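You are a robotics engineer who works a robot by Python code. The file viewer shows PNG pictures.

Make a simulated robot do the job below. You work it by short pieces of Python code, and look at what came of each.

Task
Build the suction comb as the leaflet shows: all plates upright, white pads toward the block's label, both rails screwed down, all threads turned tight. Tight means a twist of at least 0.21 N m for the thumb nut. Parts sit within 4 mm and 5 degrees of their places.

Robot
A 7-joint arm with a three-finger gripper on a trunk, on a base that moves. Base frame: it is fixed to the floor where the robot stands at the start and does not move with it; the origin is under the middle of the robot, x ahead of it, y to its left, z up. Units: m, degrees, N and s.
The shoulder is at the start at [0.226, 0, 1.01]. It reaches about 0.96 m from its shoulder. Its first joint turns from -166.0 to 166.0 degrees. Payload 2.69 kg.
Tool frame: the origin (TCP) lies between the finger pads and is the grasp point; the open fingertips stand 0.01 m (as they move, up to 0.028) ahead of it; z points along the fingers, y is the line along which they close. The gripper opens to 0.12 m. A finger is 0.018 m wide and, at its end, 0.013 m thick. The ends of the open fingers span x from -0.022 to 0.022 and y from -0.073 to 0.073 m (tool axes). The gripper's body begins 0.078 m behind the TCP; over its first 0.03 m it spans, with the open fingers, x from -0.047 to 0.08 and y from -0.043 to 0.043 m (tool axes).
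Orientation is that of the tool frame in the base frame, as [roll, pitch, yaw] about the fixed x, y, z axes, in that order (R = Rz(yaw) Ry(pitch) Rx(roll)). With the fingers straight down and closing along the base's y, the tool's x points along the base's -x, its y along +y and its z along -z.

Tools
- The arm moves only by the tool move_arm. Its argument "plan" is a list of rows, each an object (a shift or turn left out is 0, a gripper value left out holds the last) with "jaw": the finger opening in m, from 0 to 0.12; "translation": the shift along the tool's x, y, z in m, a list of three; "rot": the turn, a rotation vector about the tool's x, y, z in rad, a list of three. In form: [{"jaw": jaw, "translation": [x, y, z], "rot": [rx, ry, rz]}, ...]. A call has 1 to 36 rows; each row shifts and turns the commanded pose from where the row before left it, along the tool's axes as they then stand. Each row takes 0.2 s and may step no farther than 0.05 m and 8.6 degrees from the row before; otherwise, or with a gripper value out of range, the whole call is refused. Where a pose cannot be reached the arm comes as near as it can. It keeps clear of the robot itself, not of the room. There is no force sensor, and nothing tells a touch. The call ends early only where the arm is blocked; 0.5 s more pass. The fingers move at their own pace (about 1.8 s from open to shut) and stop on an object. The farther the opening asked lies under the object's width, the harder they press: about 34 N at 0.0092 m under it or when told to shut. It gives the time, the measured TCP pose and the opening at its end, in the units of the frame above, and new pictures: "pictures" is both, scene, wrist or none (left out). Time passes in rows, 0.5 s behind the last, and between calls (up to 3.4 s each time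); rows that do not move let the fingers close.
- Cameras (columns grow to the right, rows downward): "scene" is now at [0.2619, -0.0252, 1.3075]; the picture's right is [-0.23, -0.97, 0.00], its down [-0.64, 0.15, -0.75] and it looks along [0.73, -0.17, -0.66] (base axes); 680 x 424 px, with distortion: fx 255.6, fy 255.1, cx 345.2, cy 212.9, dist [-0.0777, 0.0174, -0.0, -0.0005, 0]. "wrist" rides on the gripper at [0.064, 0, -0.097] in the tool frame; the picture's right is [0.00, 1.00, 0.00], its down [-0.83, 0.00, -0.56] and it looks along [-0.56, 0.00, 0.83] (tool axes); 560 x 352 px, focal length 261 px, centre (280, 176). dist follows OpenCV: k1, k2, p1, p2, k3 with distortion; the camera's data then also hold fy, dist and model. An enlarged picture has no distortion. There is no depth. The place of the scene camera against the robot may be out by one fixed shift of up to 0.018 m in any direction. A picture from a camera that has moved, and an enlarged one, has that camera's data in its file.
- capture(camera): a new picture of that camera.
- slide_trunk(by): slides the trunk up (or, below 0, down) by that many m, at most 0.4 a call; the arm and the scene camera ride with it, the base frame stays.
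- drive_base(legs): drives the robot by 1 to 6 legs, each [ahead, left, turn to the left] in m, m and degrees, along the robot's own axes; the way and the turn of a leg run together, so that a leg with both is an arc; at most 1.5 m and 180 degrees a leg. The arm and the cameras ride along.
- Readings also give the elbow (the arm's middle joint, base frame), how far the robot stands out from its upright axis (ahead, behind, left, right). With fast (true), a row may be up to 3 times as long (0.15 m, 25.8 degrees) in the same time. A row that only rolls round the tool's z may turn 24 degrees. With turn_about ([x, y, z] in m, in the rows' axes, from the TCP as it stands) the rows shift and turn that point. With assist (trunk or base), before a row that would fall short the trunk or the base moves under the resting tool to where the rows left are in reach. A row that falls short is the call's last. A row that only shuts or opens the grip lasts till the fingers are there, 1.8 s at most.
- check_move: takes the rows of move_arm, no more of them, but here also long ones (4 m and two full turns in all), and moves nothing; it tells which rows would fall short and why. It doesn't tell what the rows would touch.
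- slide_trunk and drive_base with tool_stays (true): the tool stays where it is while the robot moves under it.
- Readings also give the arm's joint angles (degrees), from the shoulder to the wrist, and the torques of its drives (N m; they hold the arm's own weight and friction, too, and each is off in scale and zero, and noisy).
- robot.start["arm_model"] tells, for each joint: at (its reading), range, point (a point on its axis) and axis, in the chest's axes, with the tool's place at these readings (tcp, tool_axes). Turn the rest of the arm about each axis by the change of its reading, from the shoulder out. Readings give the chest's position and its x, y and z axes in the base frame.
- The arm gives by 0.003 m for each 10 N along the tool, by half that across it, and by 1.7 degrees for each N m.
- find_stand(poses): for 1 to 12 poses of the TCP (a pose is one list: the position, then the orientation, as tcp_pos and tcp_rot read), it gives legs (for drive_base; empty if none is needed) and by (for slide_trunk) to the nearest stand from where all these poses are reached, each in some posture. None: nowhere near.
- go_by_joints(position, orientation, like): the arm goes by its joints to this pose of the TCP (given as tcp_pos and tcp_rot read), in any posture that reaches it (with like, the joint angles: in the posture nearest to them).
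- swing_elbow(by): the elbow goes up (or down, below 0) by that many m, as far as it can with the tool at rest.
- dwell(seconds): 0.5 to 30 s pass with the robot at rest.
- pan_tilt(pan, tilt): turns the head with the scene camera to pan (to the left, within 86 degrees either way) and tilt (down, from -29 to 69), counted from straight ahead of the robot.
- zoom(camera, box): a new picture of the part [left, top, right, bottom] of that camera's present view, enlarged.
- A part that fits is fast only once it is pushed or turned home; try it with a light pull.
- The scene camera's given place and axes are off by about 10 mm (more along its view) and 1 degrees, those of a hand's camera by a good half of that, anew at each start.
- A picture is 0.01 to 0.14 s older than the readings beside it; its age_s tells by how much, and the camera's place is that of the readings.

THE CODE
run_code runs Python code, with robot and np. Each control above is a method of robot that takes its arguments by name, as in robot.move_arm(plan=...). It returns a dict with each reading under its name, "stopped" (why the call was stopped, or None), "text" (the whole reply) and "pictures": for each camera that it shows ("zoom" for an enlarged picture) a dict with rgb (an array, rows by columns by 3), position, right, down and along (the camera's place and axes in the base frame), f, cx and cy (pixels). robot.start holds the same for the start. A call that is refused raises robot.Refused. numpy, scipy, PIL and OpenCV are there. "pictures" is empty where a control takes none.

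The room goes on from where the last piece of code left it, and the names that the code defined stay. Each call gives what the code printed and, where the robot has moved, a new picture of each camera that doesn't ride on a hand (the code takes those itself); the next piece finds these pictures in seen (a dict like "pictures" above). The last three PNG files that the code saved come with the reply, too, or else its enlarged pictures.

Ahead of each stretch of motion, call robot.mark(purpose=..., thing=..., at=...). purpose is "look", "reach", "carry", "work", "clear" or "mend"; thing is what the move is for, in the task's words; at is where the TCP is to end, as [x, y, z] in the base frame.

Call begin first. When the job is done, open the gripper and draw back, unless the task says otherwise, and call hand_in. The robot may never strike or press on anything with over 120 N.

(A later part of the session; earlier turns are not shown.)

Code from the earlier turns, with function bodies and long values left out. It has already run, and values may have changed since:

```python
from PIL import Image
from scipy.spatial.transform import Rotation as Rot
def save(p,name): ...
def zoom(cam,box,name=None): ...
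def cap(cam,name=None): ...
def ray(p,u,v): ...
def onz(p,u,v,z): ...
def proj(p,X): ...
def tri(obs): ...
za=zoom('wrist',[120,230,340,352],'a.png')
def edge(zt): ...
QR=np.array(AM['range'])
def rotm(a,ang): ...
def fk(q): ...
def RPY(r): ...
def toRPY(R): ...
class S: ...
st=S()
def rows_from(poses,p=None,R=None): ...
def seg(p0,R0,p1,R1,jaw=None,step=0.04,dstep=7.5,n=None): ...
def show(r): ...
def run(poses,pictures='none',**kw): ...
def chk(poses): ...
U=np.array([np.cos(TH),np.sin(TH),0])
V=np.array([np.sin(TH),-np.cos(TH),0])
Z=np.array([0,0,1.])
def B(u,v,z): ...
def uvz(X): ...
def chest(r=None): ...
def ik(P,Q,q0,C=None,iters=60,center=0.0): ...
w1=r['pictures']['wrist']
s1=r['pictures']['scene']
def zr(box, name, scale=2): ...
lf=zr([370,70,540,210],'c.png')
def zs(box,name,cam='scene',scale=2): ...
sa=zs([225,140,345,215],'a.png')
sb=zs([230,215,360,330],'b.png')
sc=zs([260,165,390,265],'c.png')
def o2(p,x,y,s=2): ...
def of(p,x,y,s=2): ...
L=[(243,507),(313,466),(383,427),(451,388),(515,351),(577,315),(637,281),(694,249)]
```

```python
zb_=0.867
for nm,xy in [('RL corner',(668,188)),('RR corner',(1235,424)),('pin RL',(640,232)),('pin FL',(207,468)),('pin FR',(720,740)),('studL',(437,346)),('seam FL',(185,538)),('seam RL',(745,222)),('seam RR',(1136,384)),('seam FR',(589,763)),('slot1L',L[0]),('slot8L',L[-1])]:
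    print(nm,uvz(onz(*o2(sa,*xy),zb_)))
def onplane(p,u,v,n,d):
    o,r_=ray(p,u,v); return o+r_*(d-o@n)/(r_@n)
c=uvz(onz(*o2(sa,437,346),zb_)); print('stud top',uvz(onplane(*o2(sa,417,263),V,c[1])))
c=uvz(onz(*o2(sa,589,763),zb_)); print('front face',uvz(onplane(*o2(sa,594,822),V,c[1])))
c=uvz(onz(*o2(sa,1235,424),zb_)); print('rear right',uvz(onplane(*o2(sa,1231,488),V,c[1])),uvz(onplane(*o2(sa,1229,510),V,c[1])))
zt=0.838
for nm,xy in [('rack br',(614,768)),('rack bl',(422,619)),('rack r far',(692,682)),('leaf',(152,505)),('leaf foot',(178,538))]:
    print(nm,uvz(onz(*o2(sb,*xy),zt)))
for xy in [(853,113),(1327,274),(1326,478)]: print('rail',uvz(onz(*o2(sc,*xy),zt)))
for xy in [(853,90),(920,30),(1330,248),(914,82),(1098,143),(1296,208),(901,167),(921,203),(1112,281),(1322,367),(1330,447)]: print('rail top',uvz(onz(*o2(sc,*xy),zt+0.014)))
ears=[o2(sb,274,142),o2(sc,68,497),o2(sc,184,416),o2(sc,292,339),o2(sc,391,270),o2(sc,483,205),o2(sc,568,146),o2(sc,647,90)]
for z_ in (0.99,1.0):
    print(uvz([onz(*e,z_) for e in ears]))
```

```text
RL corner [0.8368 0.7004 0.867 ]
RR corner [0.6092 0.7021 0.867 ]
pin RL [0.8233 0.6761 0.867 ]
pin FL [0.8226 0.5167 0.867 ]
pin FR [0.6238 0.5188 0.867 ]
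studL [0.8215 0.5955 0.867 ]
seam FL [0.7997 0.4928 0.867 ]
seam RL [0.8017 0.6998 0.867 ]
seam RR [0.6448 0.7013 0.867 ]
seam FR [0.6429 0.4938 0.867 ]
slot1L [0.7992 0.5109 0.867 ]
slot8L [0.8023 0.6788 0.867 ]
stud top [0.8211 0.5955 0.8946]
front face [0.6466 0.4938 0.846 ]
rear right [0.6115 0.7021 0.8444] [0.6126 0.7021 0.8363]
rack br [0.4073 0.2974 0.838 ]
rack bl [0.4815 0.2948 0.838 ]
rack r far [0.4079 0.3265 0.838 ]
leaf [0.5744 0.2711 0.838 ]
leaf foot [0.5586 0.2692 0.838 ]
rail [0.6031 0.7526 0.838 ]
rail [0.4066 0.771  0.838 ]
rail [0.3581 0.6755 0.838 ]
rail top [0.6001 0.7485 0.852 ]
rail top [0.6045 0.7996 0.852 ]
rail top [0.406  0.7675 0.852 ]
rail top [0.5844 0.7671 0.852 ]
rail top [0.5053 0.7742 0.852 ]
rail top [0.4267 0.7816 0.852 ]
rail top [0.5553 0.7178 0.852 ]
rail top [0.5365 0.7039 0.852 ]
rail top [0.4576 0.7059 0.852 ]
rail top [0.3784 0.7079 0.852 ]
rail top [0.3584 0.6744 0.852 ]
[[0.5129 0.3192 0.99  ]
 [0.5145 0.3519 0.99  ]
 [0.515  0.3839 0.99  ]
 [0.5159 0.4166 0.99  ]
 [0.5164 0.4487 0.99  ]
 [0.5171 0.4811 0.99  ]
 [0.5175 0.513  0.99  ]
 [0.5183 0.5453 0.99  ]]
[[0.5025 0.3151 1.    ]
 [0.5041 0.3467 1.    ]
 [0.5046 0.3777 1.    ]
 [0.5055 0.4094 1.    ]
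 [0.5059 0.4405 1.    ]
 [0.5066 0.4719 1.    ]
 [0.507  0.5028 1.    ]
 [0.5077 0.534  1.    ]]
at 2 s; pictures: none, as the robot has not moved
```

```python
pl1={'ear BL':(274,142),'ear TR':(324,170),'ear in':(338,218),'shoulder':(584,381),'tip top':(767,567),'tip bot':(788,716)}
for k,xy in pl1.items(): print(k,uvz(onplane(*o2(sb,*xy),V,0.3192)))
pl8={'ear BL':(647,90),'ear TR':(702,109),'ear in':(706,160),'shoulder':(968,267),'tip top':(1121,431),'tip bot':(1098,615)}
for k,xy in pl8.items(): print(k,uvz(onplane(*o2(sc,*xy),V,0.5453)))
OFF=B(0.016,0.018,0.018)
def sh(p): q=dict(p); q['position']=np.array(p['position'])+OFF; return q
for nm,a,b in [('leaf TR',o2(sh(sa),233,113),of(w1,374,14,1)),('leaf BR',o2(sh(sb),140,505),of(lf,176,651))]:
    X,e=tri([a,b]); print(nm,uvz(X),e)
X,e=tri([(za,197,119),of(lf,176,651)]); print('leaf BR wrist only',uvz(X),e)
for nm,uv in [('edge',(272,358)),('edge',(345,420)),('valve FL',(436,279)),('valve FR',(520,315)),('valve tab',(431,265)),('tube end',(402,321)),('tube end',(398,346)),('tube end',(377,363)),('tube end',(371,394)),('nut1',(402,254)),('nut2',(306,163)),('wall',(440,200)),('board BL',(484,245))]:
    print(nm,uvz(onz(sh(s1),*uv,0.856)))
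print('valve top',uvz(onplane(sh(s1),463,237,V,0.63)))
sd=zs([380,200,560,330],'a.png'); se=zs([335,155,425,230],'b.png')
```

```text
ear BL [0.5128 0.3192 0.9901]
ear TR [0.4922 0.3192 0.9936]
ear in [0.4946 0.3192 0.9751]
shoulder [0.4072 0.3192 0.9814]
tip top [0.3566 0.3192 0.9571]
tip bot [0.3594 0.3192 0.8881]
ear BL [0.5183 0.5453 0.99  ]
ear TR [0.499  0.5453 0.9915]
ear in [0.4986 0.5453 0.9754]
shoulder [0.4135 0.5453 0.9783]
tip top [0.3661 0.5453 0.9486]
tip bot [0.3667 0.5453 0.881 ]
leaf TR [0.5767 0.4222 1.1173] [0.0015, 0.0015]
leaf BR [0.578  0.2809 0.864 ] [0.0076, 0.0076]
leaf BR wrist only [0.5748 0.2649 0.8603] [0.0052, 0.0052]
edge [0.3926 0.2542 0.856 ]
edge [0.2402 0.2592 0.856 ]
valve FL [0.2293 0.5747 0.856 ]
valve FR [0.0589 0.5924 0.856 ]
valve tab [0.2532 0.6038 0.856 ]
tube end [0.2453 0.4468 0.856 ]
tube end [0.2293 0.4013 0.856 ]
tube end [0.2445 0.3554 0.856 ]
tube end [0.2277 0.3106 0.856 ]
nut1 [0.3218 0.5935 0.856 ]
nut2 [0.7898 0.7645 0.856 ]
wall [0.3248 0.8457 0.856 ]
board BL [0.1688 0.7396 0.856 ]
valve top [0.2167 0.63   0.9492]
at 2 s; pictures: a.png, b.png
```

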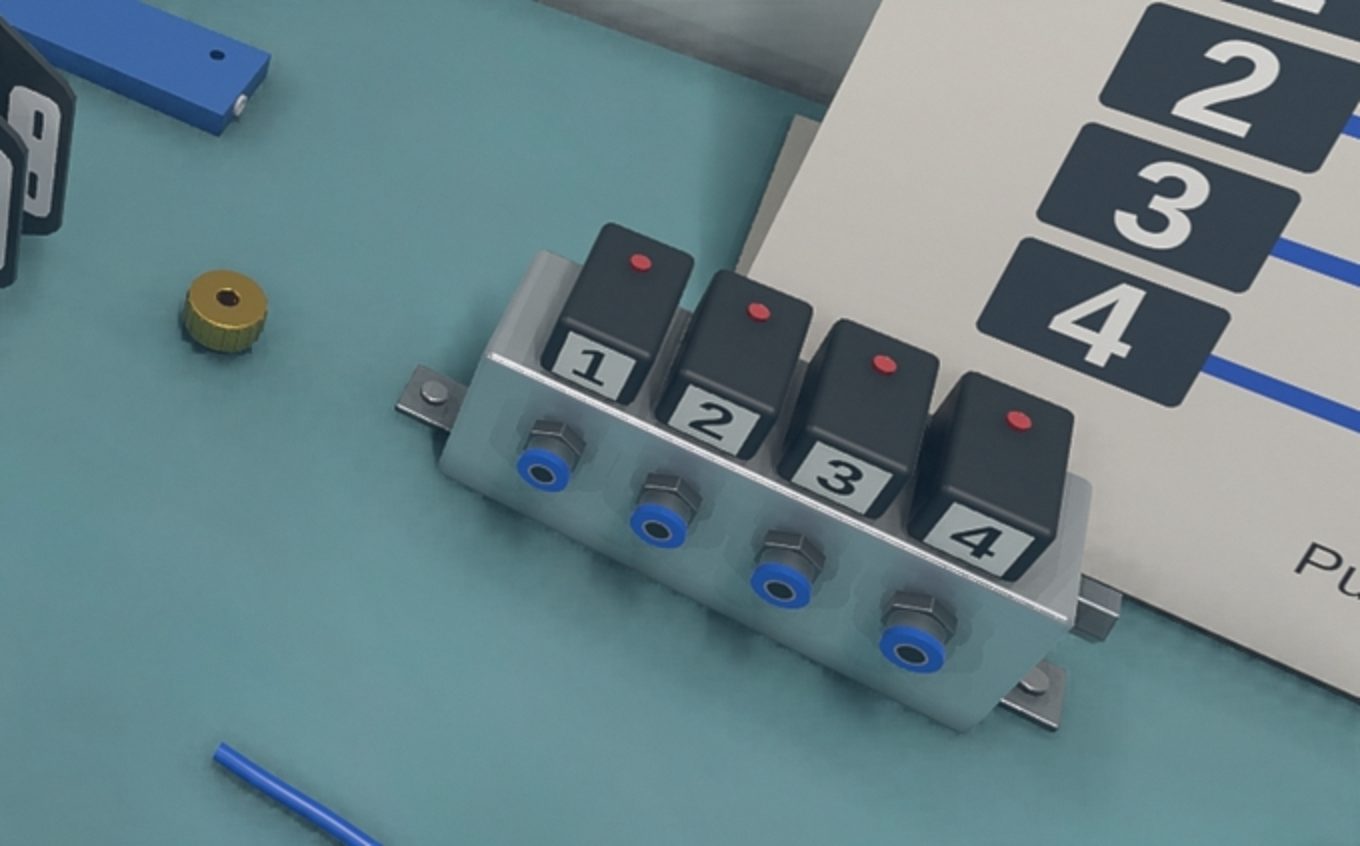

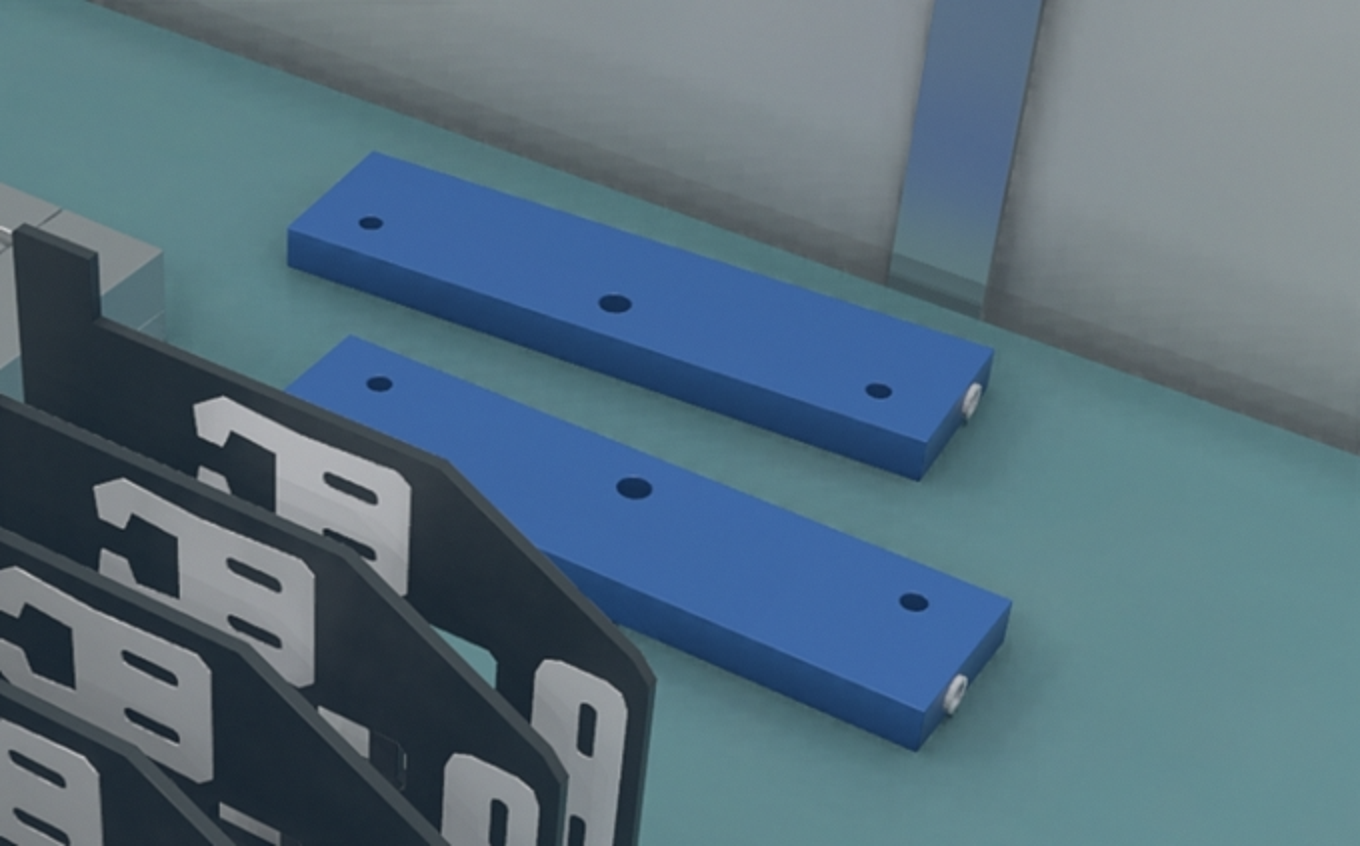

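```python
p_,R_,pts_,axs_=fk(np.zeros(7)); print(p_,R_,pts_,axs_,sep='\n')
p_,R_,pts_,axs_=fk(np.array([0,90,0,0,0,0,0.])); print(p_,R_,pts_,axs_,sep='\n')
```

```text
[ 0.1     0.0001 -0.9553]
[[-1.      0.0001  0.0001]
 [ 0.0001  1.      0.    ]
 [-0.0001  0.     -1.    ]]
[[ 0.1     0.      0.1   ]
 [ 0.1     0.      0.    ]
 [ 0.1     0.     -0.108 ]
 [ 0.1353 -0.     -0.36  ]
 [ 0.1     0.     -0.4751]
 [ 0.1     0.     -0.7199]
 [ 0.1     0.     -0.7899]]
[[ 0.      0.     -1.    ]
 [ 0.     -1.      0.    ]
 [ 0.0001  0.     -1.    ]
 [-0.0001 -1.     -0.    ]
 [ 0.      0.     -1.    ]
 [-0.     -1.     -0.    ]
 [ 0.0001  0.     -1.    ]]
[1.0553 0.0001 0.    ]
[[ 0.0001 -0.      1.    ]
 [ 0.0001  1.      0.    ]
 [-1.      0.0001  0.0001]]
[[ 0.1     0.      0.1   ]
 [ 0.1     0.      0.    ]
 [ 0.208   0.     -0.    ]
 [ 0.46   -0.      0.0353]
 [ 0.5751  0.      0.    ]
 [ 0.8199  0.      0.    ]
 [ 0.8899  0.      0.    ]]
[[ 0.      0.     -1.    ]
 [ 0.     -1.      0.    ]
 [ 1.      0.      0.0001]
 [ 0.0001 -1.     -0.0001]
 [ 1.      0.0001  0.    ]
 [ 0.0001 -1.     -0.0001]
 [ 1.      0.      0.0001]]
at 2 s; pictures: none, as the robot has not moved
```

```python
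T0=np.diag([-1.,1,-1]); EO=0.0353; LA=0.36; LW=0.2354
def Ry(a): return rotm(np.array([0,1.,0]),a)
def Rz(a): return rotm(Z,a)
def aik(P,Q,sh_,head,sw):
    """all-swivel IK; returns q (n,7), elbow (n,3), wrist"""
    A=Rz(np.radians(head)); W=P-LW*Q[:,2]; w=A.T@(W-sh_); d=np.linalg.norm(w); Lh=np.hypot(LA,EO)
    if d>2*Lh-1e-4: return None
    q4=2*(np.arccos(d/2/Lh)+np.arctan2(EO,LA))
    e=np.array([EO,0,-LA]); w3=e+Ry(-q4)@np.array([-EO,0,-LA])
    a3=w3/np.linalg.norm(w3); b3=e-a3*(e@a3); b3/=np.linalg.norm(b3); F3=np.stack([a3,b3,np.cross(a3,b3)],1)
    a=w/d; up=Z-a*a[2]; up/=np.linalg.norm(up); rt=np.cross(a,up)
    sw=np.radians(np.atleast_1d(sw)); b=np.cos(sw)[:,None]*up+np.sin(sw)[:,None]*rt
    F=np.stack([np.broadcast_to(a,b.shape),b,np.cross(a,b)],2); R3=F@F3.T
    def zyz(M):  # M=Rz(-a)Ry(-b)Rz(-c), b>=0
        bb=np.arccos(np.clip(M[:,2,2],-1,1)); aa=-np.arctan2(-M[:,1,2],-M[:,0,2]); cc=-np.arctan2(-M[:,2,1],M[:,2,0]); return aa,bb,cc
    q1,q2,q3=zyz(R3); M=np.transpose(R3@Ry(-q4),(0,2,1))@(A.T@Q@T0); q5,q6,q7=zyz(M)
    q=np.degrees(np.stack([q1,q2,q3,np.full_like(q1,q4),q5,q6,q7],1))
    return q,(R3@e)@A.T+sh_,W
c,A=chest(); sh0=c+A@np.array([0.1,0,0])
o=aik(st.p,st.R,sh0,0.2,np.arange(0,100,5.)); i=np.argmin(np.linalg.norm(o[1]-np.array(st.last['elbow']),axis=1)); print(i*5,o[0][i],o[1][i])
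def Rtilt(al,yaw=0):
    a=np.radians(al); zt=np.sin(a)*U-np.cos(a)*Z; xt=np.cos(a)*U+np.sin(a)*Z
    return Rz(np.radians(yaw))@np.stack([xt,np.cross(zt,xt),zt],1)
from scipy.spatial import cKDTree
def boxpts(u0,u1,v0,v1,z): 
    return [B(a,b,z) for a in np.arange(u0,u1+.001,.01) for b in np.arange(v0,v1+.001,.01)]
obs=[B(u,0.275+0.147*t,0.86+0.258*t) for u in np.arange(0.575,0.93,0.01) for t in np.linspace(0,1,25)]
obs+=boxpts(0.5,0.535,0.335,0.565,1.012)+boxpts(0.42,0.5,0.335,0.565,0.997)+boxpts(0.06,0.23,0.575,0.64,0.95)+boxpts(-0.3,1.0,0.255,0.85,0.857)
tree=cKDTree(np.array(obs))
def clear(sh_,E,W):
    t=np.linspace(0,1,12)[None,:,None]
    a=sh_+(E[:,None,:]-sh_)*t; b=E[:,None,:]+(W-E[:,None,:])*t
    return np.minimum(tree.query(a)[0].min(1)-0.07,tree.query(b)[0].min(1)-0.06)
SW=np.arange(0,150,4.)
def score(P,Q,sh_,head):
    o=aik(P,Q,sh_,head,SW)
    if o is None: return -1,None
    q,E,W=o; m=np.minimum(q-QR[:,0],QR[:,1]-q).min(1); cl=clear(sh_,E,W)
    s=np.minimum(np.minimum(m/200,cl),(q[:,3]-22)/400); i=np.argmax(s); return s[i],(SW[i],q[i],cl[i])
def poses_for(al):
    return [(B(0.385,0.337,0.945),Rtilt(al)),(B(0.385,0.563,0.945),Rtilt(al)),(B(0.385,0.337,1.02),Rtilt(al)),(B(0.74,0.70,1.05),Rtilt(al-90)),(B(0.74,0.53,1.05),Rtilt(al-90)),(B(0.74,0.53,1.015),Rtilt(al-90)),(B(0.74,0.70,1.015),Rtilt(al-90))]
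for al in (55,65,75):
  print('alpha',al)
  for vs in (0.12,0.16,0.2,0.24):
    print(vs,[round(min(score(P,Q,B(us,vs,1.03),-50)[0] for P,Q in poses_for(al)),3) for us in np.arange(0.3,0.62,0.04)])
```

```text
65 [-21.9289 120.3804 -96.1472  81.4484 -77.888  115.3983 -37.4796] [0.5027 0.1498 1.1873]
alpha 55
0.12 [-1, -1, -1, -1, -1, np.float64(-0.036), np.float64(-0.024), np.float64(-0.024)]
0.16 [-1, -1, -1, -1, np.float64(-0.029), np.float64(-0.025), np.float64(-0.028), np.float64(-0.023)]
0.2 [-1, -1, -1, np.float64(-0.029), np.float64(-0.025), np.float64(-0.03), np.float64(-0.025), np.float64(-0.022)]
0.24 [-1, -1, np.float64(-0.046), np.float64(-0.027), np.float64(-0.029), np.float64(-0.026), np.float64(-0.027), np.float64(-0.03)]
alpha 65
0.12 [-1, -1, -1, -1, -1, np.float64(-0.004), np.float64(-0.006), np.float64(-0.008)]
0.16 [-1, -1, -1, np.float64(-0.034), np.float64(-0.007), np.float64(-0.007), np.float64(-0.01), np.float64(-0.007)]
0.2 [-1, -1, np.float64(-0.022), np.float64(-0.008), np.float64(-0.007), np.float64(-0.01), np.float64(-0.009), np.float64(-0.012)]
0.24 [-1, np.float64(-0.065), np.float64(-0.035), np.float64(-0.006), np.float64(-0.009), np.float64(-0.008), np.float64(-0.014), np.float64(-0.022)]
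alpha 75
0.12 [-1, -1, -1, -1, np.float64(-0.003), np.float64(-0.003), np.float64(-0.003), np.float64(-0.003)]
0.16 [-1, -1, -1, np.float64(-0.003), np.float64(-0.003), np.float64(-0.003), np.float64(-0.003), np.float64(-0.003)]
0.2 [-1, -1, np.float64(-0.008), np.float64(-0.003), np.float64(-0.003), np.float64(-0.003), np.float64(-0.003), np.float64(-0.005)]
0.24 [-1, np.float64(-0.054), np.float64(-0.024), np.float64(-0.003), np.float64(-0.003), np.float64(-0.004), np.float64(-0.003), np.float64(-0.012)]
at 2 s; pictures: none, as the robot has not moved
```

```python
for al,us,vs in [(70,0.46,0.2),(70,0.5,0.16),(75,0.44,0.18),(80,0.42,0.2),(80,0.46,0.16)]:
    print(al,us,vs)
    for P,Q in poses_for(al):
        s,d=score(P,Q,B(us,vs,1.03),-50); print('  ',uvz(P),round(s,3),None if d is None else (d[0],np.round(d[1]),round(d[2],3)))
```

```text
70 0.46 0.2
   [0.385 0.337 0.945] 0.047 (np.float64(64.0), array([ 131.,  114., -101.,  138.,   -8.,   80., -113.]), np.float64(0.069))
   [0.385 0.563 0.945] 0.017 (np.float64(52.0), array([  88.,  120., -114.,  110.,   11.,   72., -117.]), np.float64(0.017))
   [0.385 0.337 1.02 ] 0.054 (np.float64(72.0), array([ 136.,  111.,  -85.,  136.,   -1.,   87., -101.]), np.float64(0.069))
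   [0.74 0.7  1.05] 0.005 (np.float64(60.0), array([  -5.,  123., -106.,   59.,  -64.,  112.,  -31.]), np.float64(0.015))
   [0.74 0.53 1.05] 0.004 (np.float64(68.0), array([  6., 123., -84.,  93., -56., 113.,   0.]), np.float64(0.028))
   [0.74  0.53  1.015] 0.015 (np.float64(68.0), array([  7., 121., -86.,  97., -58., 110.,   2.]), np.float64(0.025))
   [0.74  0.7   1.015] 0.015 (np.float64(64.0), array([  -3.,  119., -102.,   63.,  -68.,  111.,  -28.]), np.float64(0.015))
70 0.5 0.16
   [0.385 0.337 0.945] 0.096 (np.float64(76.0), array([ 125.,  102.,  -97.,  128.,  -14.,   85., -102.]), np.float64(0.106))
   [0.385 0.563 0.945] 0.017 (np.float64(48.0), array([  80.,  120., -121.,   98.,   13.,   79., -119.]), np.float64(0.017))
   [0.385 0.337 1.02 ] 0.102 (np.float64(80.0), array([127., 104., -85., 127.,  -6.,  89., -94.]), np.float64(0.106))
   [0.74 0.7  1.05] 0.001 (np.float64(60.0), array([  -3.,  122., -107.,   54.,  -67.,  112.,  -39.]), np.float64(0.001))
   [0.74 0.53 1.05] 0.004 (np.float64(68.0), array([ 13., 123., -84.,  93., -59., 113.,  -7.]), np.float64(0.043))
   [0.74  0.53  1.015] 0.015 (np.float64(68.0), array([ 13., 121., -86.,  97., -61., 110.,  -6.]), np.float64(0.038))
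   [0.74  0.7   1.015] 0.002 (np.float64(56.0), array([  -2.,  122., -111.,   59.,  -64.,  107.,  -37.]), np.float64(0.002))
75 0.44 0.18
   [0.385 0.337 0.945] 0.045 (np.float64(64.0), array([ 126.,  112., -104.,  138.,   -5.,   77., -114.]), np.float64(0.088))
   [0.385 0.563 0.945] -0.003 (np.float64(104.0), array([ 90.,  77., -84., 109., -29.,  77., -76.]), np.float64(-0.003))
   [0.385 0.337 1.02 ] 0.048 (np.float64(68.0), array([ 132.,  114.,  -89.,  137.,    4.,   82., -105.]), np.float64(0.088))
   [0.74 0.7  1.05] 0.018 (np.float64(64.0), array([  -8.,  120., -104.,   51.,  -66.,  111.,  -34.]), np.float64(0.02))
   [0.74 0.53 1.05] 0.016 (np.float64(72.0), array([  5., 121., -82.,  90., -60., 112.,  -2.]), np.float64(0.04))
   [0.74  0.53  1.015] 0.028 (np.float64(72.0), array([  6., 118., -84.,  93., -61., 108.,  -0.]), np.float64(0.034))
   [0.74  0.7   1.015] 0.023 (np.float64(64.0), array([  -6.,  118., -104.,   56.,  -67.,  108.,  -31.]), np.float64(0.023))
80 0.42 0.2
   [0.385 0.337 0.945] 0.027 (np.float64(56.0), array([ 126.,  118., -111.,  142.,    0.,   76., -124.]), np.float64(0.069))
   [0.385 0.563 0.945] -0.022 (np.float64(36.0), array([  75.,  128., -132.,  114.,   31.,   76., -136.]), np.float64(-0.022))
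   [0.385 0.337 1.02 ] 0.025 (np.float64(64.0), array([ 134.,  116.,  -93.,  142.,    7.,   83., -111.]), np.float64(0.069))
   [0.74 0.7  1.05] 0.022 (np.float64(72.0), array([ -5., 118., -95.,  57., -69., 110., -28.]), np.float64(0.022))
   [0.74 0.53 1.05] 0.025 (np.float64(76.0), array([  5., 118., -78.,  92., -60., 109.,   3.]), np.float64(0.025))
   [0.74  0.53  1.015] 0.025 (np.float64(72.0), array([  6., 119., -83.,  96., -60., 104.,   3.]), np.float64(0.025))
   [0.74  0.7   1.015] 0.021 (np.float64(68.0), array([ -3., 118., -99.,  62., -66., 105., -26.]), np.float64(0.021))
80 0.46 0.16
   [0.385 0.337 0.945] 0.069 (np.float64(68.0), array([ 122.,  107., -106.,  132.,   -4.,   80., -112.]), np.float64(0.069))
   [0.385 0.563 0.945] -0.022 (np.float64(32.0), array([  68.,  127., -139.,  102.,   33.,   84., -135.]), np.float64(-0.022))
   [0.385 0.337 1.02 ] 0.073 (np.float64(72.0), array([ 127.,  108.,  -93.,  132.,    3.,   84., -103.]), np.float64(0.108))
   [0.74 0.7  1.05] 0.021 (np.float64(68.0), array([  -3.,  119., -100.,   53.,  -67.,  109.,  -36.]), np.float64(0.021))
   [0.74 0.53 1.05] 0.028 (np.float64(76.0), array([ 11., 118., -78.,  92., -62., 109.,  -4.]), np.float64(0.044))
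   [0.74  0.53  1.015] 0.039 (np.float64(76.0), array([ 12., 116., -80.,  96., -64., 106.,  -3.]), np.float64(0.039))
   [0.74  0.7   1.015] 0.025 (np.float64(64.0), array([  -1.,  119., -104.,   58.,  -64.,  103.,  -34.]), np.float64(0.026))
at 2 s; pictures: none, as the robot has not moved
```

```python
SW=np.arange(30,110,3.)
def pairscore(k,j,al,sh_,head=-75):
    ps=[(B(0.385,0.337+0.0323*k,0.945),Rtilt(al)),(B(0.74,0.533+0.024*j,1.045),Rtilt(al-90)),(B(0.74,0.533+0.024*j,1.015),Rtilt(al-90))]
    return min(score(P,Q,sh_,head)[0] for P,Q in ps)
for nm,pairs in [('rear first',[(7,7),(6,6),(0,0)]),('front first',[(0,7),(6,1),(7,0)])]:
    print(nm)
    for vs in (0.16,0.19,0.22,0.25):
        out=[]
        for us in (0.40,0.43,0.46,0.49):
            res=[max((pairscore(k,j,al,B(us,vs,1.033)),al) for al in (68,71,74,78,82)) for k,j in pairs]
            out.append(' '.join('%.0f@%d'%(s*1000,a) for s,a in res))
        print(vs,' | '.join(out))
for xy in [(178,348),(300,345),(400,340),(125,340)]:
    for z_ in (0.2,0.3,0.4): print(xy,z_,uvz(onz(*of(w1,*xy,1),z_)),end=' ')
    print()
```

```text
rear first
0.16 -6@74 14@74 31@82 | 3@71 14@74 33@82 | 4@71 14@74 35@82 | 6@71 14@74 37@82
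0.19 12@71 14@74 18@82 | 12@71 14@74 30@82 | 13@71 14@74 30@82 | 10@71 14@74 26@78
0.22 11@71 14@74 7@82 | 11@71 14@74 20@82 | 10@71 14@74 21@82 | 7@71 8@74 14@82
0.25 6@71 6@71 -3@82 | 6@71 6@74 7@82 | 2@71 4@74 7@82 | -4@71 -2@78 -0@82
front first
0.16 25@82 14@74 8@71 | 28@82 14@74 7@71 | 27@82 14@74 10@71 | 24@82 14@74 10@71
0.19 18@82 14@74 6@71 | 28@82 13@74 10@71 | 23@82 14@74 10@71 | 20@78 14@74 9@71
0.22 7@82 12@74 9@71 | 19@82 14@74 10@71 | 16@82 14@74 9@71 | 10@82 12@74 8@71
0.25 -3@82 8@74 8@71 | 6@71 7@71 7@71 | 6@82 6@71 5@71 | -2@82 -1@78 -2@74
(178, 348) 0.2 [1.051 0.431 0.2  ] (178, 348) 0.3 [1.0075 0.3716 0.3   ] (178, 348) 0.4 [0.964  0.3121 0.4   ] 
(300, 345) 0.2 [0.6606 0.4777 0.2   ] (300, 345) 0.3 [0.663  0.4128 0.3   ] (300, 345) 0.4 [0.6654 0.3479 0.4   ] 
(400, 340) 0.2 [0.3301 0.5258 0.2   ] (400, 340) 0.3 [0.3713 0.4552 0.3   ] (400, 340) 0.4 [0.4125 0.3846 0.4   ] 
(125, 340) 0.2 [1.2364 0.4397 0.2   ] (125, 340) 0.3 [1.1711 0.3792 0.3   ] (125, 340) 0.4 [1.1058 0.3187 0.4   ]
at 2 s; pictures: none, as the robot has not moved
```

```python
HEAD=-75.
shN=B(0.445,0.185,1.035); bN=shN-0.226*np.array([np.cos(np.radians(HEAD)),np.sin(np.radians(HEAD)),0]); bN[2]=0
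b0=np.array([*st.last['robot x, y, heading'][:2],0]); h0=st.last['robot x, y, heading'][2]
print(bN,b0,h0)
Pw,Qw=B(0.32,0.52,1.10),Rtilt(71)
Rb=Rz(np.radians(h0-HEAD)); Pr=b0+Rb@(Pw-bN); Qr=Rb@Qw; print(uvz(Pr))
c,A=chest(); c=c+np.array([0,0,0.026]); sh0=c+A@np.array([0.1,0,0])
o=aik(Pr,Qr,sh0,h0,[50,60,70,80]); print(o[0])
qs=np.array(st.last['joint angles']); qe=o[0][2]
def smooth(n): 
    t=np.arange(1,n+1)/n; return t-0.6*np.sin(2*np.pi*t)/(2*np.pi)
p0=st.p+np.array([0,0,0.026]); rv=Rot.from_matrix(st.R.T@Qr).as_rotvec(); print(np.degrees(np.linalg.norm(rv)))
mid=B(0.45,0.16,1.10)
path=[((1-t)**2*p0+2*t*(1-t)*mid+t*t*Pr,st.R@Rot.from_rotvec(rv*t).as_matrix(),0.018) for t in np.arange(1,16)/15]
q=qs
for P,Q,_ in path:
    q,e,pts=ik(P,Q,q,(c,A)); print(uvz(P),np.round(q),round(e,4),uvz(pts[3]),uvz(pts[5]),np.round(clear(sh0,pts[3][None],pts[5]),3),round(tree.query(P)[0],3))
th=np.radians(HEAD-h0); d=Rz(-np.radians(h0))@(bN-b0)
Vm=np.array([[np.sin(th),-(1-np.cos(th))],[1-np.cos(th),np.sin(th)]])/th; leg=np.linalg.solve(Vm,d[:2]); print('leg',leg,np.degrees(th))
for f in np.linspace(0,1,6)[1:]:
    t=th*f; bb=b0[:2]+(Rz(np.radians(h0))[:2,:2]@(np.array([[np.sin(t),-(1-np.cos(t))],[1-np.cos(t),np.sin(t)]])/th@leg)); bb=np.r_[bb,0]
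    mp=lambda X: bb+Rz(t)@(X-b0)
    print(uvz(bb),uvz(mp(Pr)),uvz(mp(pts[5])),uvz(mp(pts[3])))
```

```text
[0.4013 0.3626 0.    ] [-0.0001 -0.0034  0.    ] 0.2
[0.4633 0.3536 1.1   ]
[[  74.1211  131.1739 -102.4976  103.0041   19.1711   90.8105 -109.2345]
 [  75.6445  123.4455  -95.3375  103.0041   12.9009   88.6465 -101.7168]
 [  75.9796  115.6285  -88.9374  103.0041    6.3952   87.3335  -94.0004]
 [  75.3825  107.8257  -82.9244  103.0041   -0.2325   86.9124  -86.1794]]
104.35098522438997
[0.6591 0.0476 1.0355] [-12. 122. -89.  90. -73. 112. -33.] 0.0 [0.4607 0.2564 1.2242] [ 0.6479 -0.052   1.2485] [0.138] 0.274
[0.6305 0.0658 1.0444] [ -3. 122. -81.  98. -68. 108. -30.] 0.0 [0.4354 0.3016 1.2291] [ 0.6184 -0.0079  1.2677] [0.131] 0.266
[0.6041 0.0845 1.0526] [  7. 121. -74. 104. -65. 105. -29.] 0.0 [0.4075 0.3444 1.2258] [0.5907 0.0379 1.283 ] [0.127] 0.26
[0.58   0.1039 1.0602] [ 15. 118. -67. 109. -61. 102. -28.] 0.0 [0.3781 0.384  1.214 ] [0.5648 0.0848 1.2943] [0.125] 0.241
[0.5581 0.1237 1.0671] [ 23. 114. -61. 113. -59. 100. -29.] 0.0 [0.348  0.4193 1.1944] [0.5406 0.1325 1.3017] [0.125] 0.22
[0.5385 0.1442 1.0734] [ 30. 109. -56. 116. -56.  99. -29.] 0.0 [0.3177 0.4491 1.1688] [0.5182 0.1807 1.305 ] [0.126] 0.201
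[0.5212 0.1652 1.079 ] [ 35. 103. -52. 118. -54.  98. -31.] 0.0 [0.288  0.4726 1.139 ] [0.4976 0.2287 1.3044] [0.124] 0.183
[0.5061 0.1868 1.0839] [ 40.  98. -50. 119. -51.  98. -32.] 0.0 [0.2598 0.4896 1.1068] [0.479  0.2764 1.2999] [0.111] 0.165
[0.4932 0.2089 1.0882] [ 44.  92. -47. 119. -48.  98. -34.] 0.0 [0.2342 0.5003 1.0739] [0.4623 0.3232 1.2916] [0.075] 0.147
[0.4826 0.2316 1.0918] [ 48.  87. -46. 118. -46.  98. -36.] 0.0 [0.2121 0.5055 1.0417] [0.4476 0.3689 1.2798] [0.045] 0.132
[0.4742 0.2549 1.0947] [ 51.  82. -45. 116. -44.  99. -38.] 0.0 [0.1941 0.5063 1.0115] [0.435  0.413  1.2647] [0.022] 0.118
[0.4681 0.2787 1.097 ] [ 53.  78. -45. 114. -41.  99. -40.] 0.0 [0.1804 0.504  0.984 ] [0.4245 0.4553 1.2464] [0.009] 0.107
[0.4643 0.3031 1.0987] [ 54.  74. -44. 111. -39. 100. -41.] 0.0 [0.1709 0.4998 0.9597] [0.4162 0.4955 1.2255] [0.006] 0.099
[0.4627 0.3281 1.0997] [ 55.  71. -44. 107. -37. 101. -43.] 0.0 [0.1654 0.4946 0.9387] [0.4101 0.5334 1.2021] [0.011] 0.096
[0.4633 0.3536 1.1   ] [ 56.  68. -44. 103. -35. 101. -44.] 0.0 [0.1633 0.4892 0.9209] [0.4064 0.5688 1.1766] [-0.006] 0.095
leg [0.1039 0.575 ] -75.2
[ 0.0961 -0.06    0.    ] [0.4546 0.3999 1.1   ] [0.3438 0.5929 1.1766] [0.1297 0.453  0.9209]
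[ 0.2073 -0.0948  0.    ] [0.4342 0.4424 1.1   ] [0.277  0.6    1.1766] [0.1066 0.4093 0.9209]
[ 0.3237 -0.0996  0.    ] [0.4034 0.478  1.1   ] [0.2108 0.5895 1.1766] [0.0957 0.3611 0.9209]
[ 0.4374 -0.074   0.    ] [0.3645 0.5045 1.1   ] [0.1495 0.5622 1.1766] [0.0976 0.3117 0.9209]
[ 0.5405 -0.0198  0.    ] [0.32 0.52 1.1 ] [0.0974 0.5199 1.1766] [0.1123 0.2646 0.9209]
at 2 s; pictures: none, as the robot has not moved
```

```python
p00=np.array(robot.start['tcp_pos']); R00=RPY(robot.start['tcp_rot']); q=robot.start['joint angles']
QRs=QR.copy(); QR=QRs+np.array([-2,2])
for P,Q,_ in seg(p00,R00,st.p,st.R,n=20):
    q,e,pts=ik(P,Q,q)
print(np.round(q,1),st.last['joint angles']); QR=QRs
for t in np.linspace(0,1,11):
    q=qs+(qe-qs)*t; p,R,pts,_=fk(q); P=c+A@p; pts=pts@A.T+c
    print(uvz(P),uvz(pts[3]),uvz(pts[5]),np.round(clear(sh0,pts[3][None],pts[5]),3),round(tree.query(P)[0],3))
```

```text
[-22.  118.7 -94.2  81.5 -79.6 117.  -37.1] [-22.0, 120.2, -95.8, 81.3, -78.0, 115.7, -37.6]
[0.6901 0.0309 1.0271] [0.4817 0.2092 1.2126] [ 0.6798 -0.093   1.227 ] [0.138] 0.281
[0.6772 0.0867 1.0089] [0.4675 0.2613 1.2105] [ 0.7039 -0.0122  1.2208] [0.128] 0.227
[0.657  0.1354 0.9963] [0.4445 0.3104 1.2083] [0.7151 0.0705 1.215 ] [0.115] 0.184
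[0.6321 0.1764 0.9896] [0.4134 0.355  1.2061] [0.7133 0.1529 1.2093] [0.111] 0.15
[0.6051 0.2104 0.9892] [0.375  0.3938 1.204 ] [0.6989 0.2329 1.204 ] [0.083] 0.12
[0.5782 0.2384 0.9949] [0.3303 0.4255 1.2018] [0.6725 0.3087 1.1988] [0.052] 0.099
[0.5526 0.2624 1.0066] [0.2807 0.4493 1.1996] [0.6353 0.3784 1.194 ] [0.023] 0.076
[0.5289 0.2842 1.0237] [0.2276 0.4643 1.1974] [0.5884 0.4406 1.1893] [0.014] 0.052
[0.5068 0.3059 1.0456] [0.1725 0.47   1.1952] [0.5332 0.4938 1.1849] [0.047] 0.045
[0.4853 0.3291 1.0713] [0.1171 0.4662 1.193 ] [0.4715 0.5371 1.1807] [0.107] 0.061
[0.4626 0.3547 1.1001] [0.0629 0.4529 1.1908] [0.4049 0.5696 1.1767] [0.12] 0.096
at 2 s; pictures: none, as the robot has not moved
```

```python
robot.mark(purpose='reach',thing='first plate',at=Pw.tolist())
r=robot.slide_trunk(by=0.026); show(r); st.last=r; print(r['trunk travel left (down, up)'])
st.p=st.p+np.array([0,0,r['chest position'][2]-1.0085])
print(st.p)
r=run([(P,Q,0.018) for P,Q,_ in path[:8]],pictures='both')
w2=r['pictures']['wrist']; s2=r['pictures']['scene']; save(w2,'a.png'); print(uvz(r['elbow']),r['trunk travel left (down, up)'])
```

```text
t 3.1 pos [0.548, 0.4203, 1.0274] rot [179.9, 32.1, 135.1] w 0.1199 stop None
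  q [-22.0, 120.6, -96.1, 81.5, -77.9, 115.4, -37.5] tau [0.04, 17.93, 8.5, -4.53, -0.43, 0.72, -0.18] elb [0.5021, 0.1474, 1.2135] chest [0.1258, -0.0012, 1.0339]
[-0.613, 0.0]
[0.5479 0.4205 1.0254]
t 5.2 pos [0.5089, 0.1818, 1.0853] rot [174.5, -22.9, 126.6] w 0.0181 stop None
  q [38.4, 95.6, -48.2, 119.2, -52.6, 99.9, -31.0] tau [-0.17, 12.61, 7.85, -3.86, 0.35, -0.61, -0.13] elb [0.5201, -0.1992, 1.0948] chest [0.1266, 0.0001, 1.037]
  err mm [ 1.2 -0.4  1.4] deg [ 0.2  -0.23  0.12]
[0.2704 0.4869 1.0948] [-0.613, 0.0]
at 5 s; pictures: scene, a.png
```

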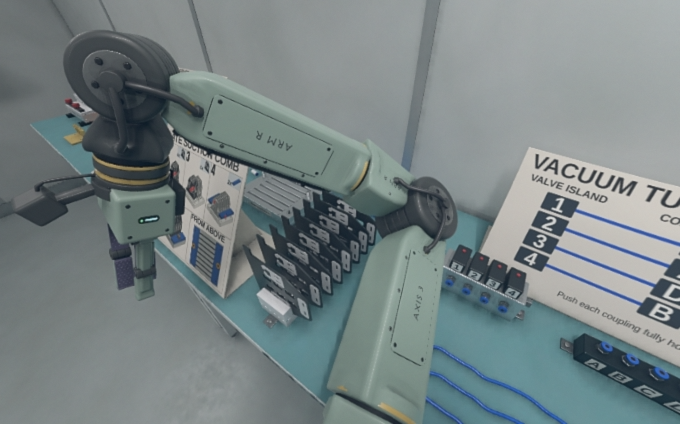

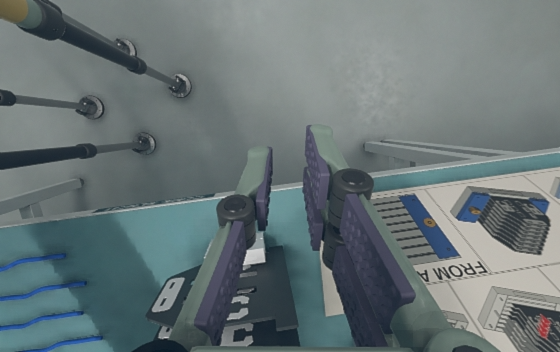

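```python
for xy in [(180,85),(91,107),(147,144),(125,48)]: 
    X=onz(w2,*xy,0.03); print(X,uvz(X))
print('leg',uvz(onz(w2,366,147,0)))
zs([0,0,220,170],'a.png',cam='wrist'); g2=zs([0,20,260,310],'b.png'); f2=zs([190,110,400,352],'c.png',cam='wrist')
```

```text
[0.1326 0.1562 0.03  ] [ 0.202  -0.0345  0.03  ]
[-0.1128 -0.1247  0.03  ] [-0.1666  0.023   0.03  ]
[ 0.1444 -0.1319  0.03  ] [0.0259 0.1939 0.03  ]
[-0.1141  0.1539  0.03  ] [ 0.0115 -0.1912  0.03  ]
leg [1.0044 0.3061 0.    ]
at 5 s; pictures: a.png, b.png, c.png
```

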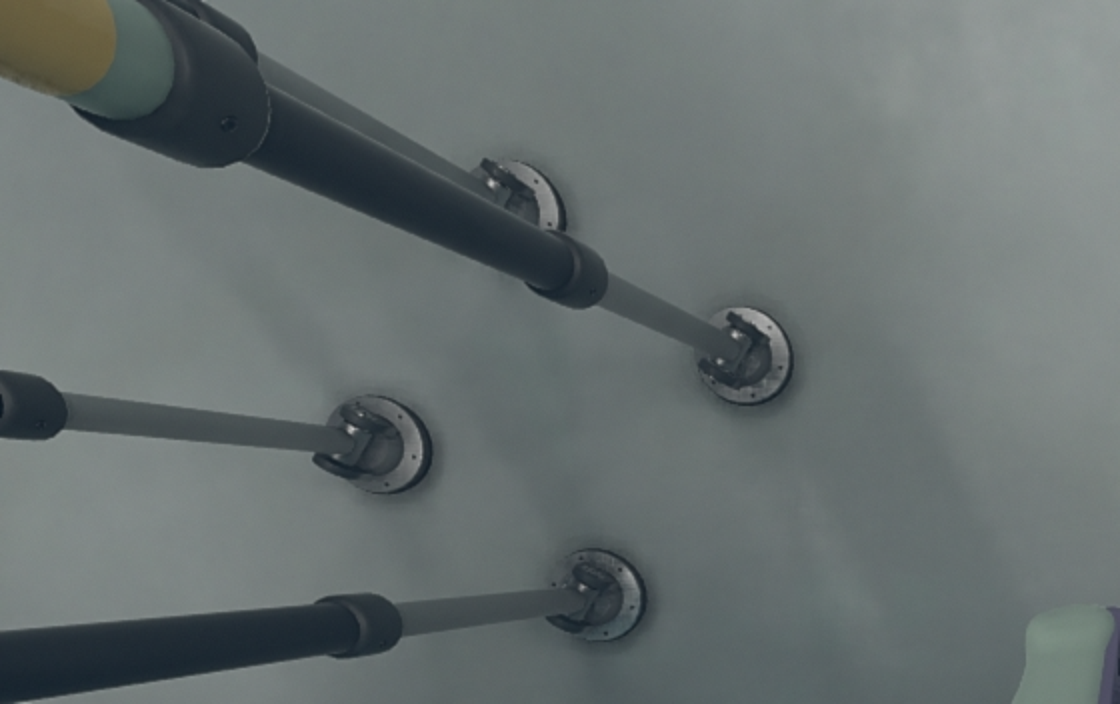

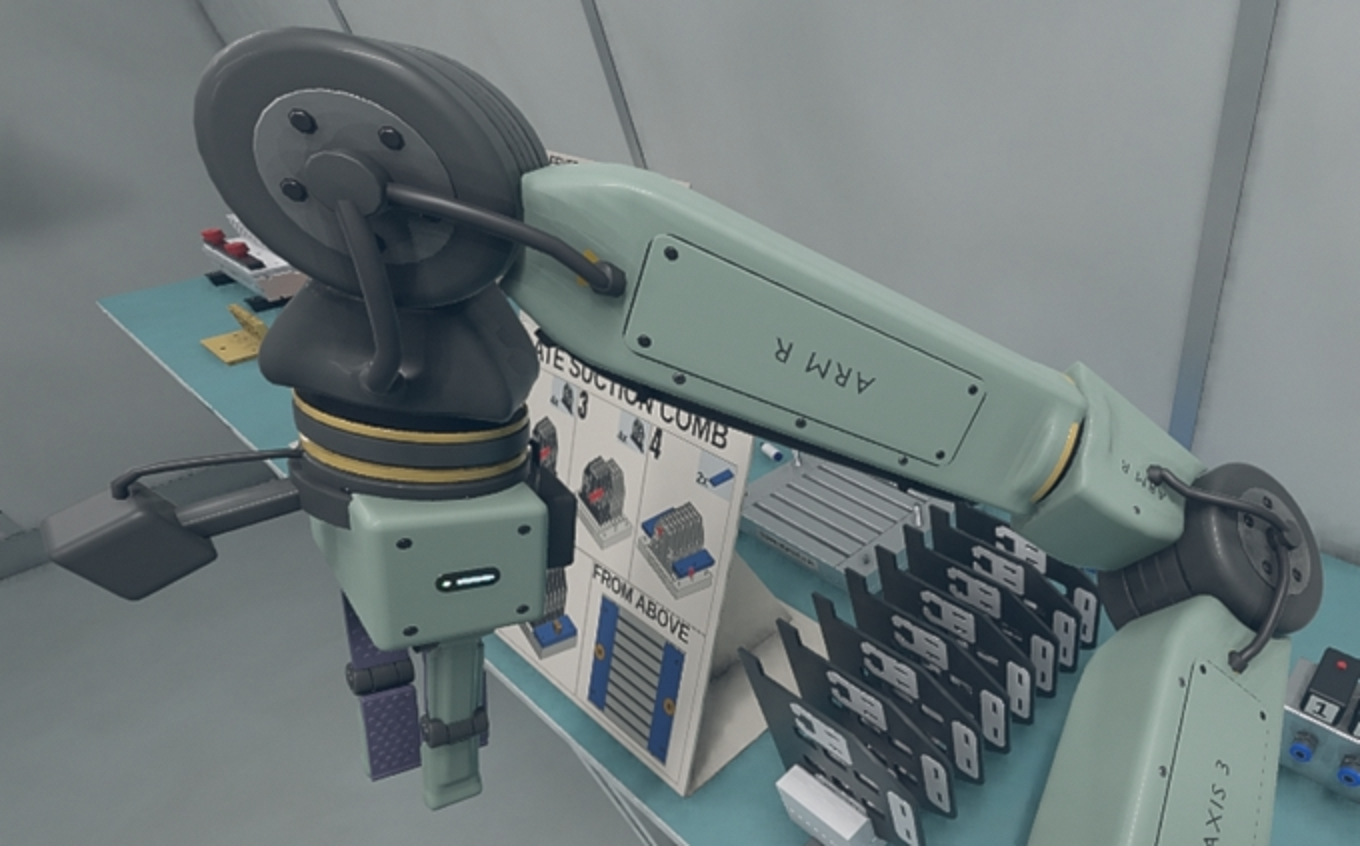

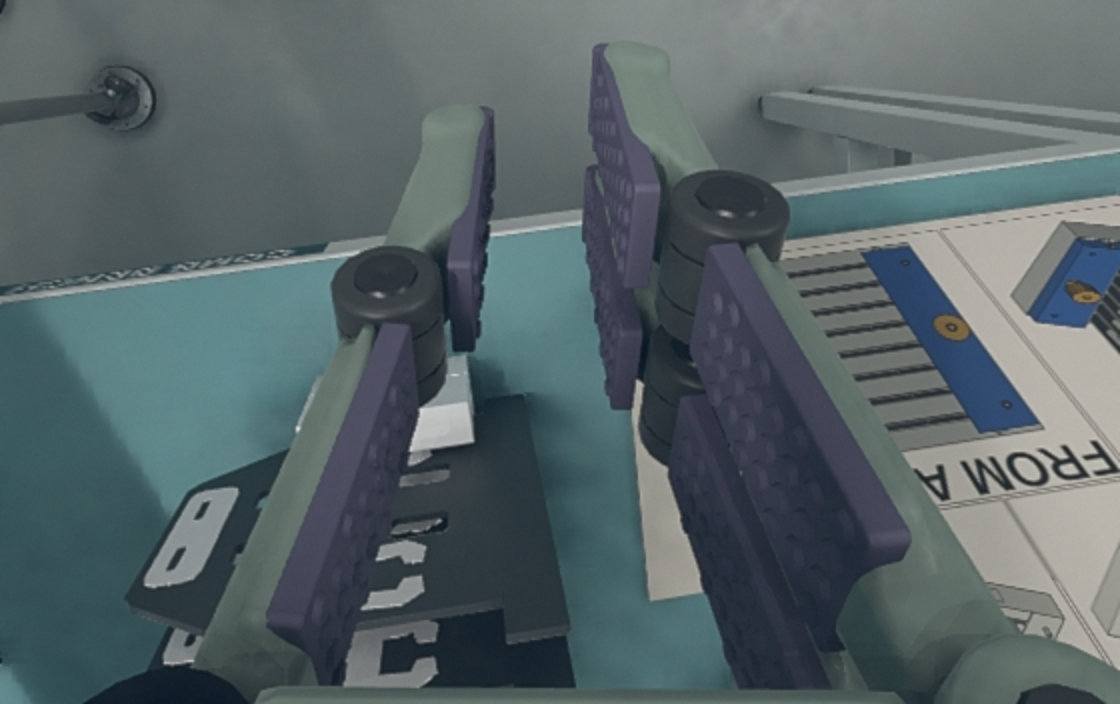

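```python
c,A=chest(); sh0=c+A@np.array([0.1,0,0])
def jline(qa,qb,n=9):
    c,A=chest(); sh0=c+A@np.array([0.1,0,0])
    for t in np.linspace(0,1,n):
        q=np.array(qa)+(np.array(qb)-np.array(qa))*t; p,R,pts,_=fk(q); P=c+A@p; pts=pts@A.T+c
        print(uvz(P),uvz(pts[3]),uvz(pts[5]),np.round(clear(sh0,pts[3][None],pts[5]),3),round(tree.query(P)[0],3))
qe=aik(Pr,Qr,sh0,0.2,[66])[0][0]; print(qe)
jline(st.last['joint angles'],qe)
Wc=st.p-LW*st.R[:,2]; dist=(Wc-g2['position'])@g2['along']; print(dist,g2['f'],'wrist housing dia',330/2/g2['f']*(dist-0.03),'flange',235/2/g2['f']*((st.p-0.15*st.R[:,2]-g2['position'])@g2['along']))
E=np.array(st.last['elbow']); print('elbow dia',175/2/g2['f']*((E-g2['position'])@g2['along']-0.03))
print(proj(g2,[Wc,st.p,st.p+0.028*st.R[:,2],E])*2, proj(sh(g2),[Wc,st.p,st.p+0.028*st.R[:,2],E])*2)
```

```text
[ 75.9831 118.5999 -91.6541 103.139    8.8205  87.6577 -97.3089]
[0.5075 0.187  1.0855] [0.271  0.489  1.0957] [0.4797 0.2769 1.3013] [0.104] 0.165
[0.4939 0.1985 1.076 ] [0.2443 0.4926 1.1109] [0.4938 0.3001 1.2884] [0.111] 0.151
[0.4821 0.2108 1.0711] [0.2174 0.4935 1.1258] [0.5035 0.329  1.2736] [0.124] 0.139
[0.473  0.2244 1.0703] [0.1905 0.4918 1.1403] [0.5076 0.3631 1.2573] [0.106] 0.128
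[0.4671 0.2402 1.0729] [0.164  0.4875 1.1546] [0.5046 0.4015 1.2403] [0.083] 0.117
[0.4645 0.2598 1.0781] [0.1381 0.4807 1.1685] [0.4936 0.443  1.223 ] [0.075] 0.106
[0.4642 0.2846 1.0848] [0.1131 0.4713 1.1822] [0.4736 0.486  1.2063] [0.089] 0.096
[0.4644 0.3159 1.0924] [0.0892 0.4596 1.1955] [0.4441 0.5289 1.1906] [0.124] 0.09
[0.4627 0.3546 1.1001] [0.0668 0.4456 1.2086] [0.405  0.5695 1.1768] [0.12] 0.096
0.2079219970435368 342.2 wrist housing dia 0.08578939074279245 flange 0.083994267265679
elbow dia 0.08876115319988312
[[ 412.9993  108.2427]
 [ 444.3572  697.0509]
 [ 446.7724  742.4004]
 [1215.8343  537.314 ]] [[ 402.0125  194.2146]
 [ 437.6654  766.0998]
 [ 440.3826  809.6847]
 [1222.9702  591.0903]]
at 5 s; pictures: none, as the robot has not moved
```

```python
def goj(P,Q,like):
    r=robot.go_by_joints(position=[float(x) for x in P],orientation=[float(x) for x in toRPY(Q)],like=[float(x) for x in like]); st.last=r; st.p,st.R=P.copy(),Q.copy(); show(r)
    e=np.array(r['tcp_pos'])-st.p; er=np.degrees(Rot.from_matrix(RPY(r['tcp_rot'])@st.R.T).as_rotvec()); print('  err mm',np.round(e*1000,1),'deg',np.round(er,2)); return r
r=goj(Pr,Qr,qe)
w3=cap('wrist','a.png'); s3=cap('scene'); w3['tcp']=(np.array(r['tcp_pos']),RPY(r['tcp_rot']))
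print(r['robot x, y, heading'],uvz(r['elbow']))
if r['stopped'] is None and r['elbow'][2]>1.15:
    r=robot.drive_base(legs=[[float(leg[0]),float(leg[1]),float(np.degrees(th))]]); st.last=r; show(r); print(r['robot x, y, heading'],bN,uvz(r['tcp_pos']),r['head pan, tilt'])
    w4=cap('wrist','b.png')
```

```text
t 7.1 pos [0.5828, 0.0258, 1.0997] rot [-179.5, -70.7, 114.6] w 0.0181 stop None
  q [75.6, 113.3, -87.4, 103.0, 4.2, 87.0, -91.7] tau [-0.18, 12.69, 9.95, -3.32, 1.5, 0.17, -0.1] elb [0.3405, -0.3116, 1.1839] chest [0.1266, -0.0001, 1.0368]
  err mm [ 0.6 -1.1 -0.3] deg [-0.34  0.02 -0.13]
[-0.0001, -0.0034, 0.2] [0.0605 0.4576 1.1839]
t 12.3 pos [0.569, -0.1983, 1.1006] rot [-180.0, -71.0, 38.4] w 0.0181 stop None
  q [75.6, 113.0, -87.3, 103.0, 4.1, 87.0, -91.7] tau [-0.38, 13.29, 9.82, -3.48, 1.59, -0.01, -0.17] elb [0.1853, -0.0428, 1.1802] chest [0.4381, 0.2397, 1.0371]
[0.4102, 0.3626, -76.9] [0.4013 0.3626 0.    ] [0.3084 0.5177 1.1006] [-13.4, 41.5]
at 12 s; pictures: scene, a.png, b.png
```

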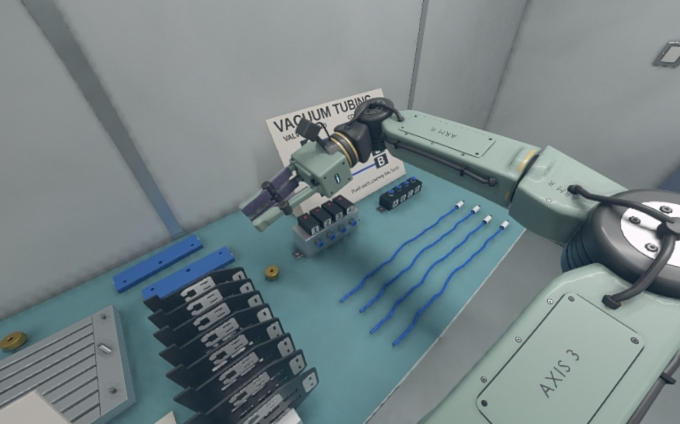

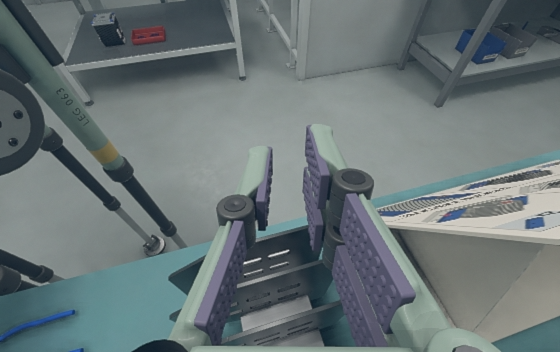

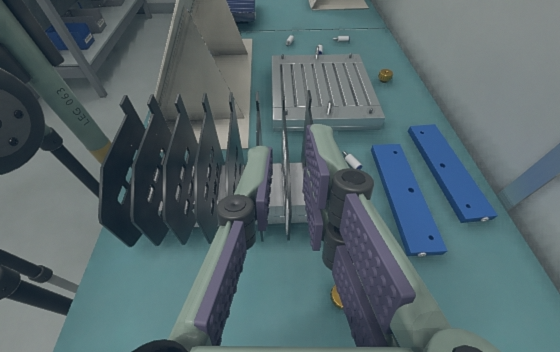

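```python
st.p=np.array(st.last['tcp_pos']); st.R=RPY(st.last['tcp_rot'])
print({k:v for k,v in w4.items() if k!='rgb'})
w4a=zs([90,80,330,255],'a.png',cam='wrist'); w4b=zs([255,25,405,135],'b.png',cam='wrist'); 
robot.mark(purpose='look',thing='rack and block',at=st.p.tolist())
r=robot.pan_tilt(pan=44,tilt=52); s4=r['pictures']['scene']; show(r); print(uvz(s4['position']))
w4c=zs([335,110,505,265],'c.png',cam='wrist')
```

```text
{'position': array([ 0.513 , -0.2414,  1.192 ]), 'right': array([ 0.623 , -0.7821,  0.0044]), 'down': array([-0.622 , -0.4988, -0.6037]), 'along': array([ 0.4743,  0.3734, -0.7973]), 'f': 260.8, 'cx': 280.0, 'cy': 176.0, 'age_s': 0.028}
t 14.0 pos [0.5691, -0.1985, 1.1005] rot [-180.0, -71.0, 38.4] w 0.0181 stop None
  q [75.6, 113.0, -87.3, 103.0, 4.1, 87.0, -91.7] tau [-0.12, 12.92, 9.65, -3.63, 1.59, 0.01, -0.18] elb [0.1853, -0.0428, 1.1802] chest [0.4383, 0.2396, 1.037]
[0.5046 0.2163 1.3152]
at 14 s; pictures: scene, a.png, b.png, c.png
```

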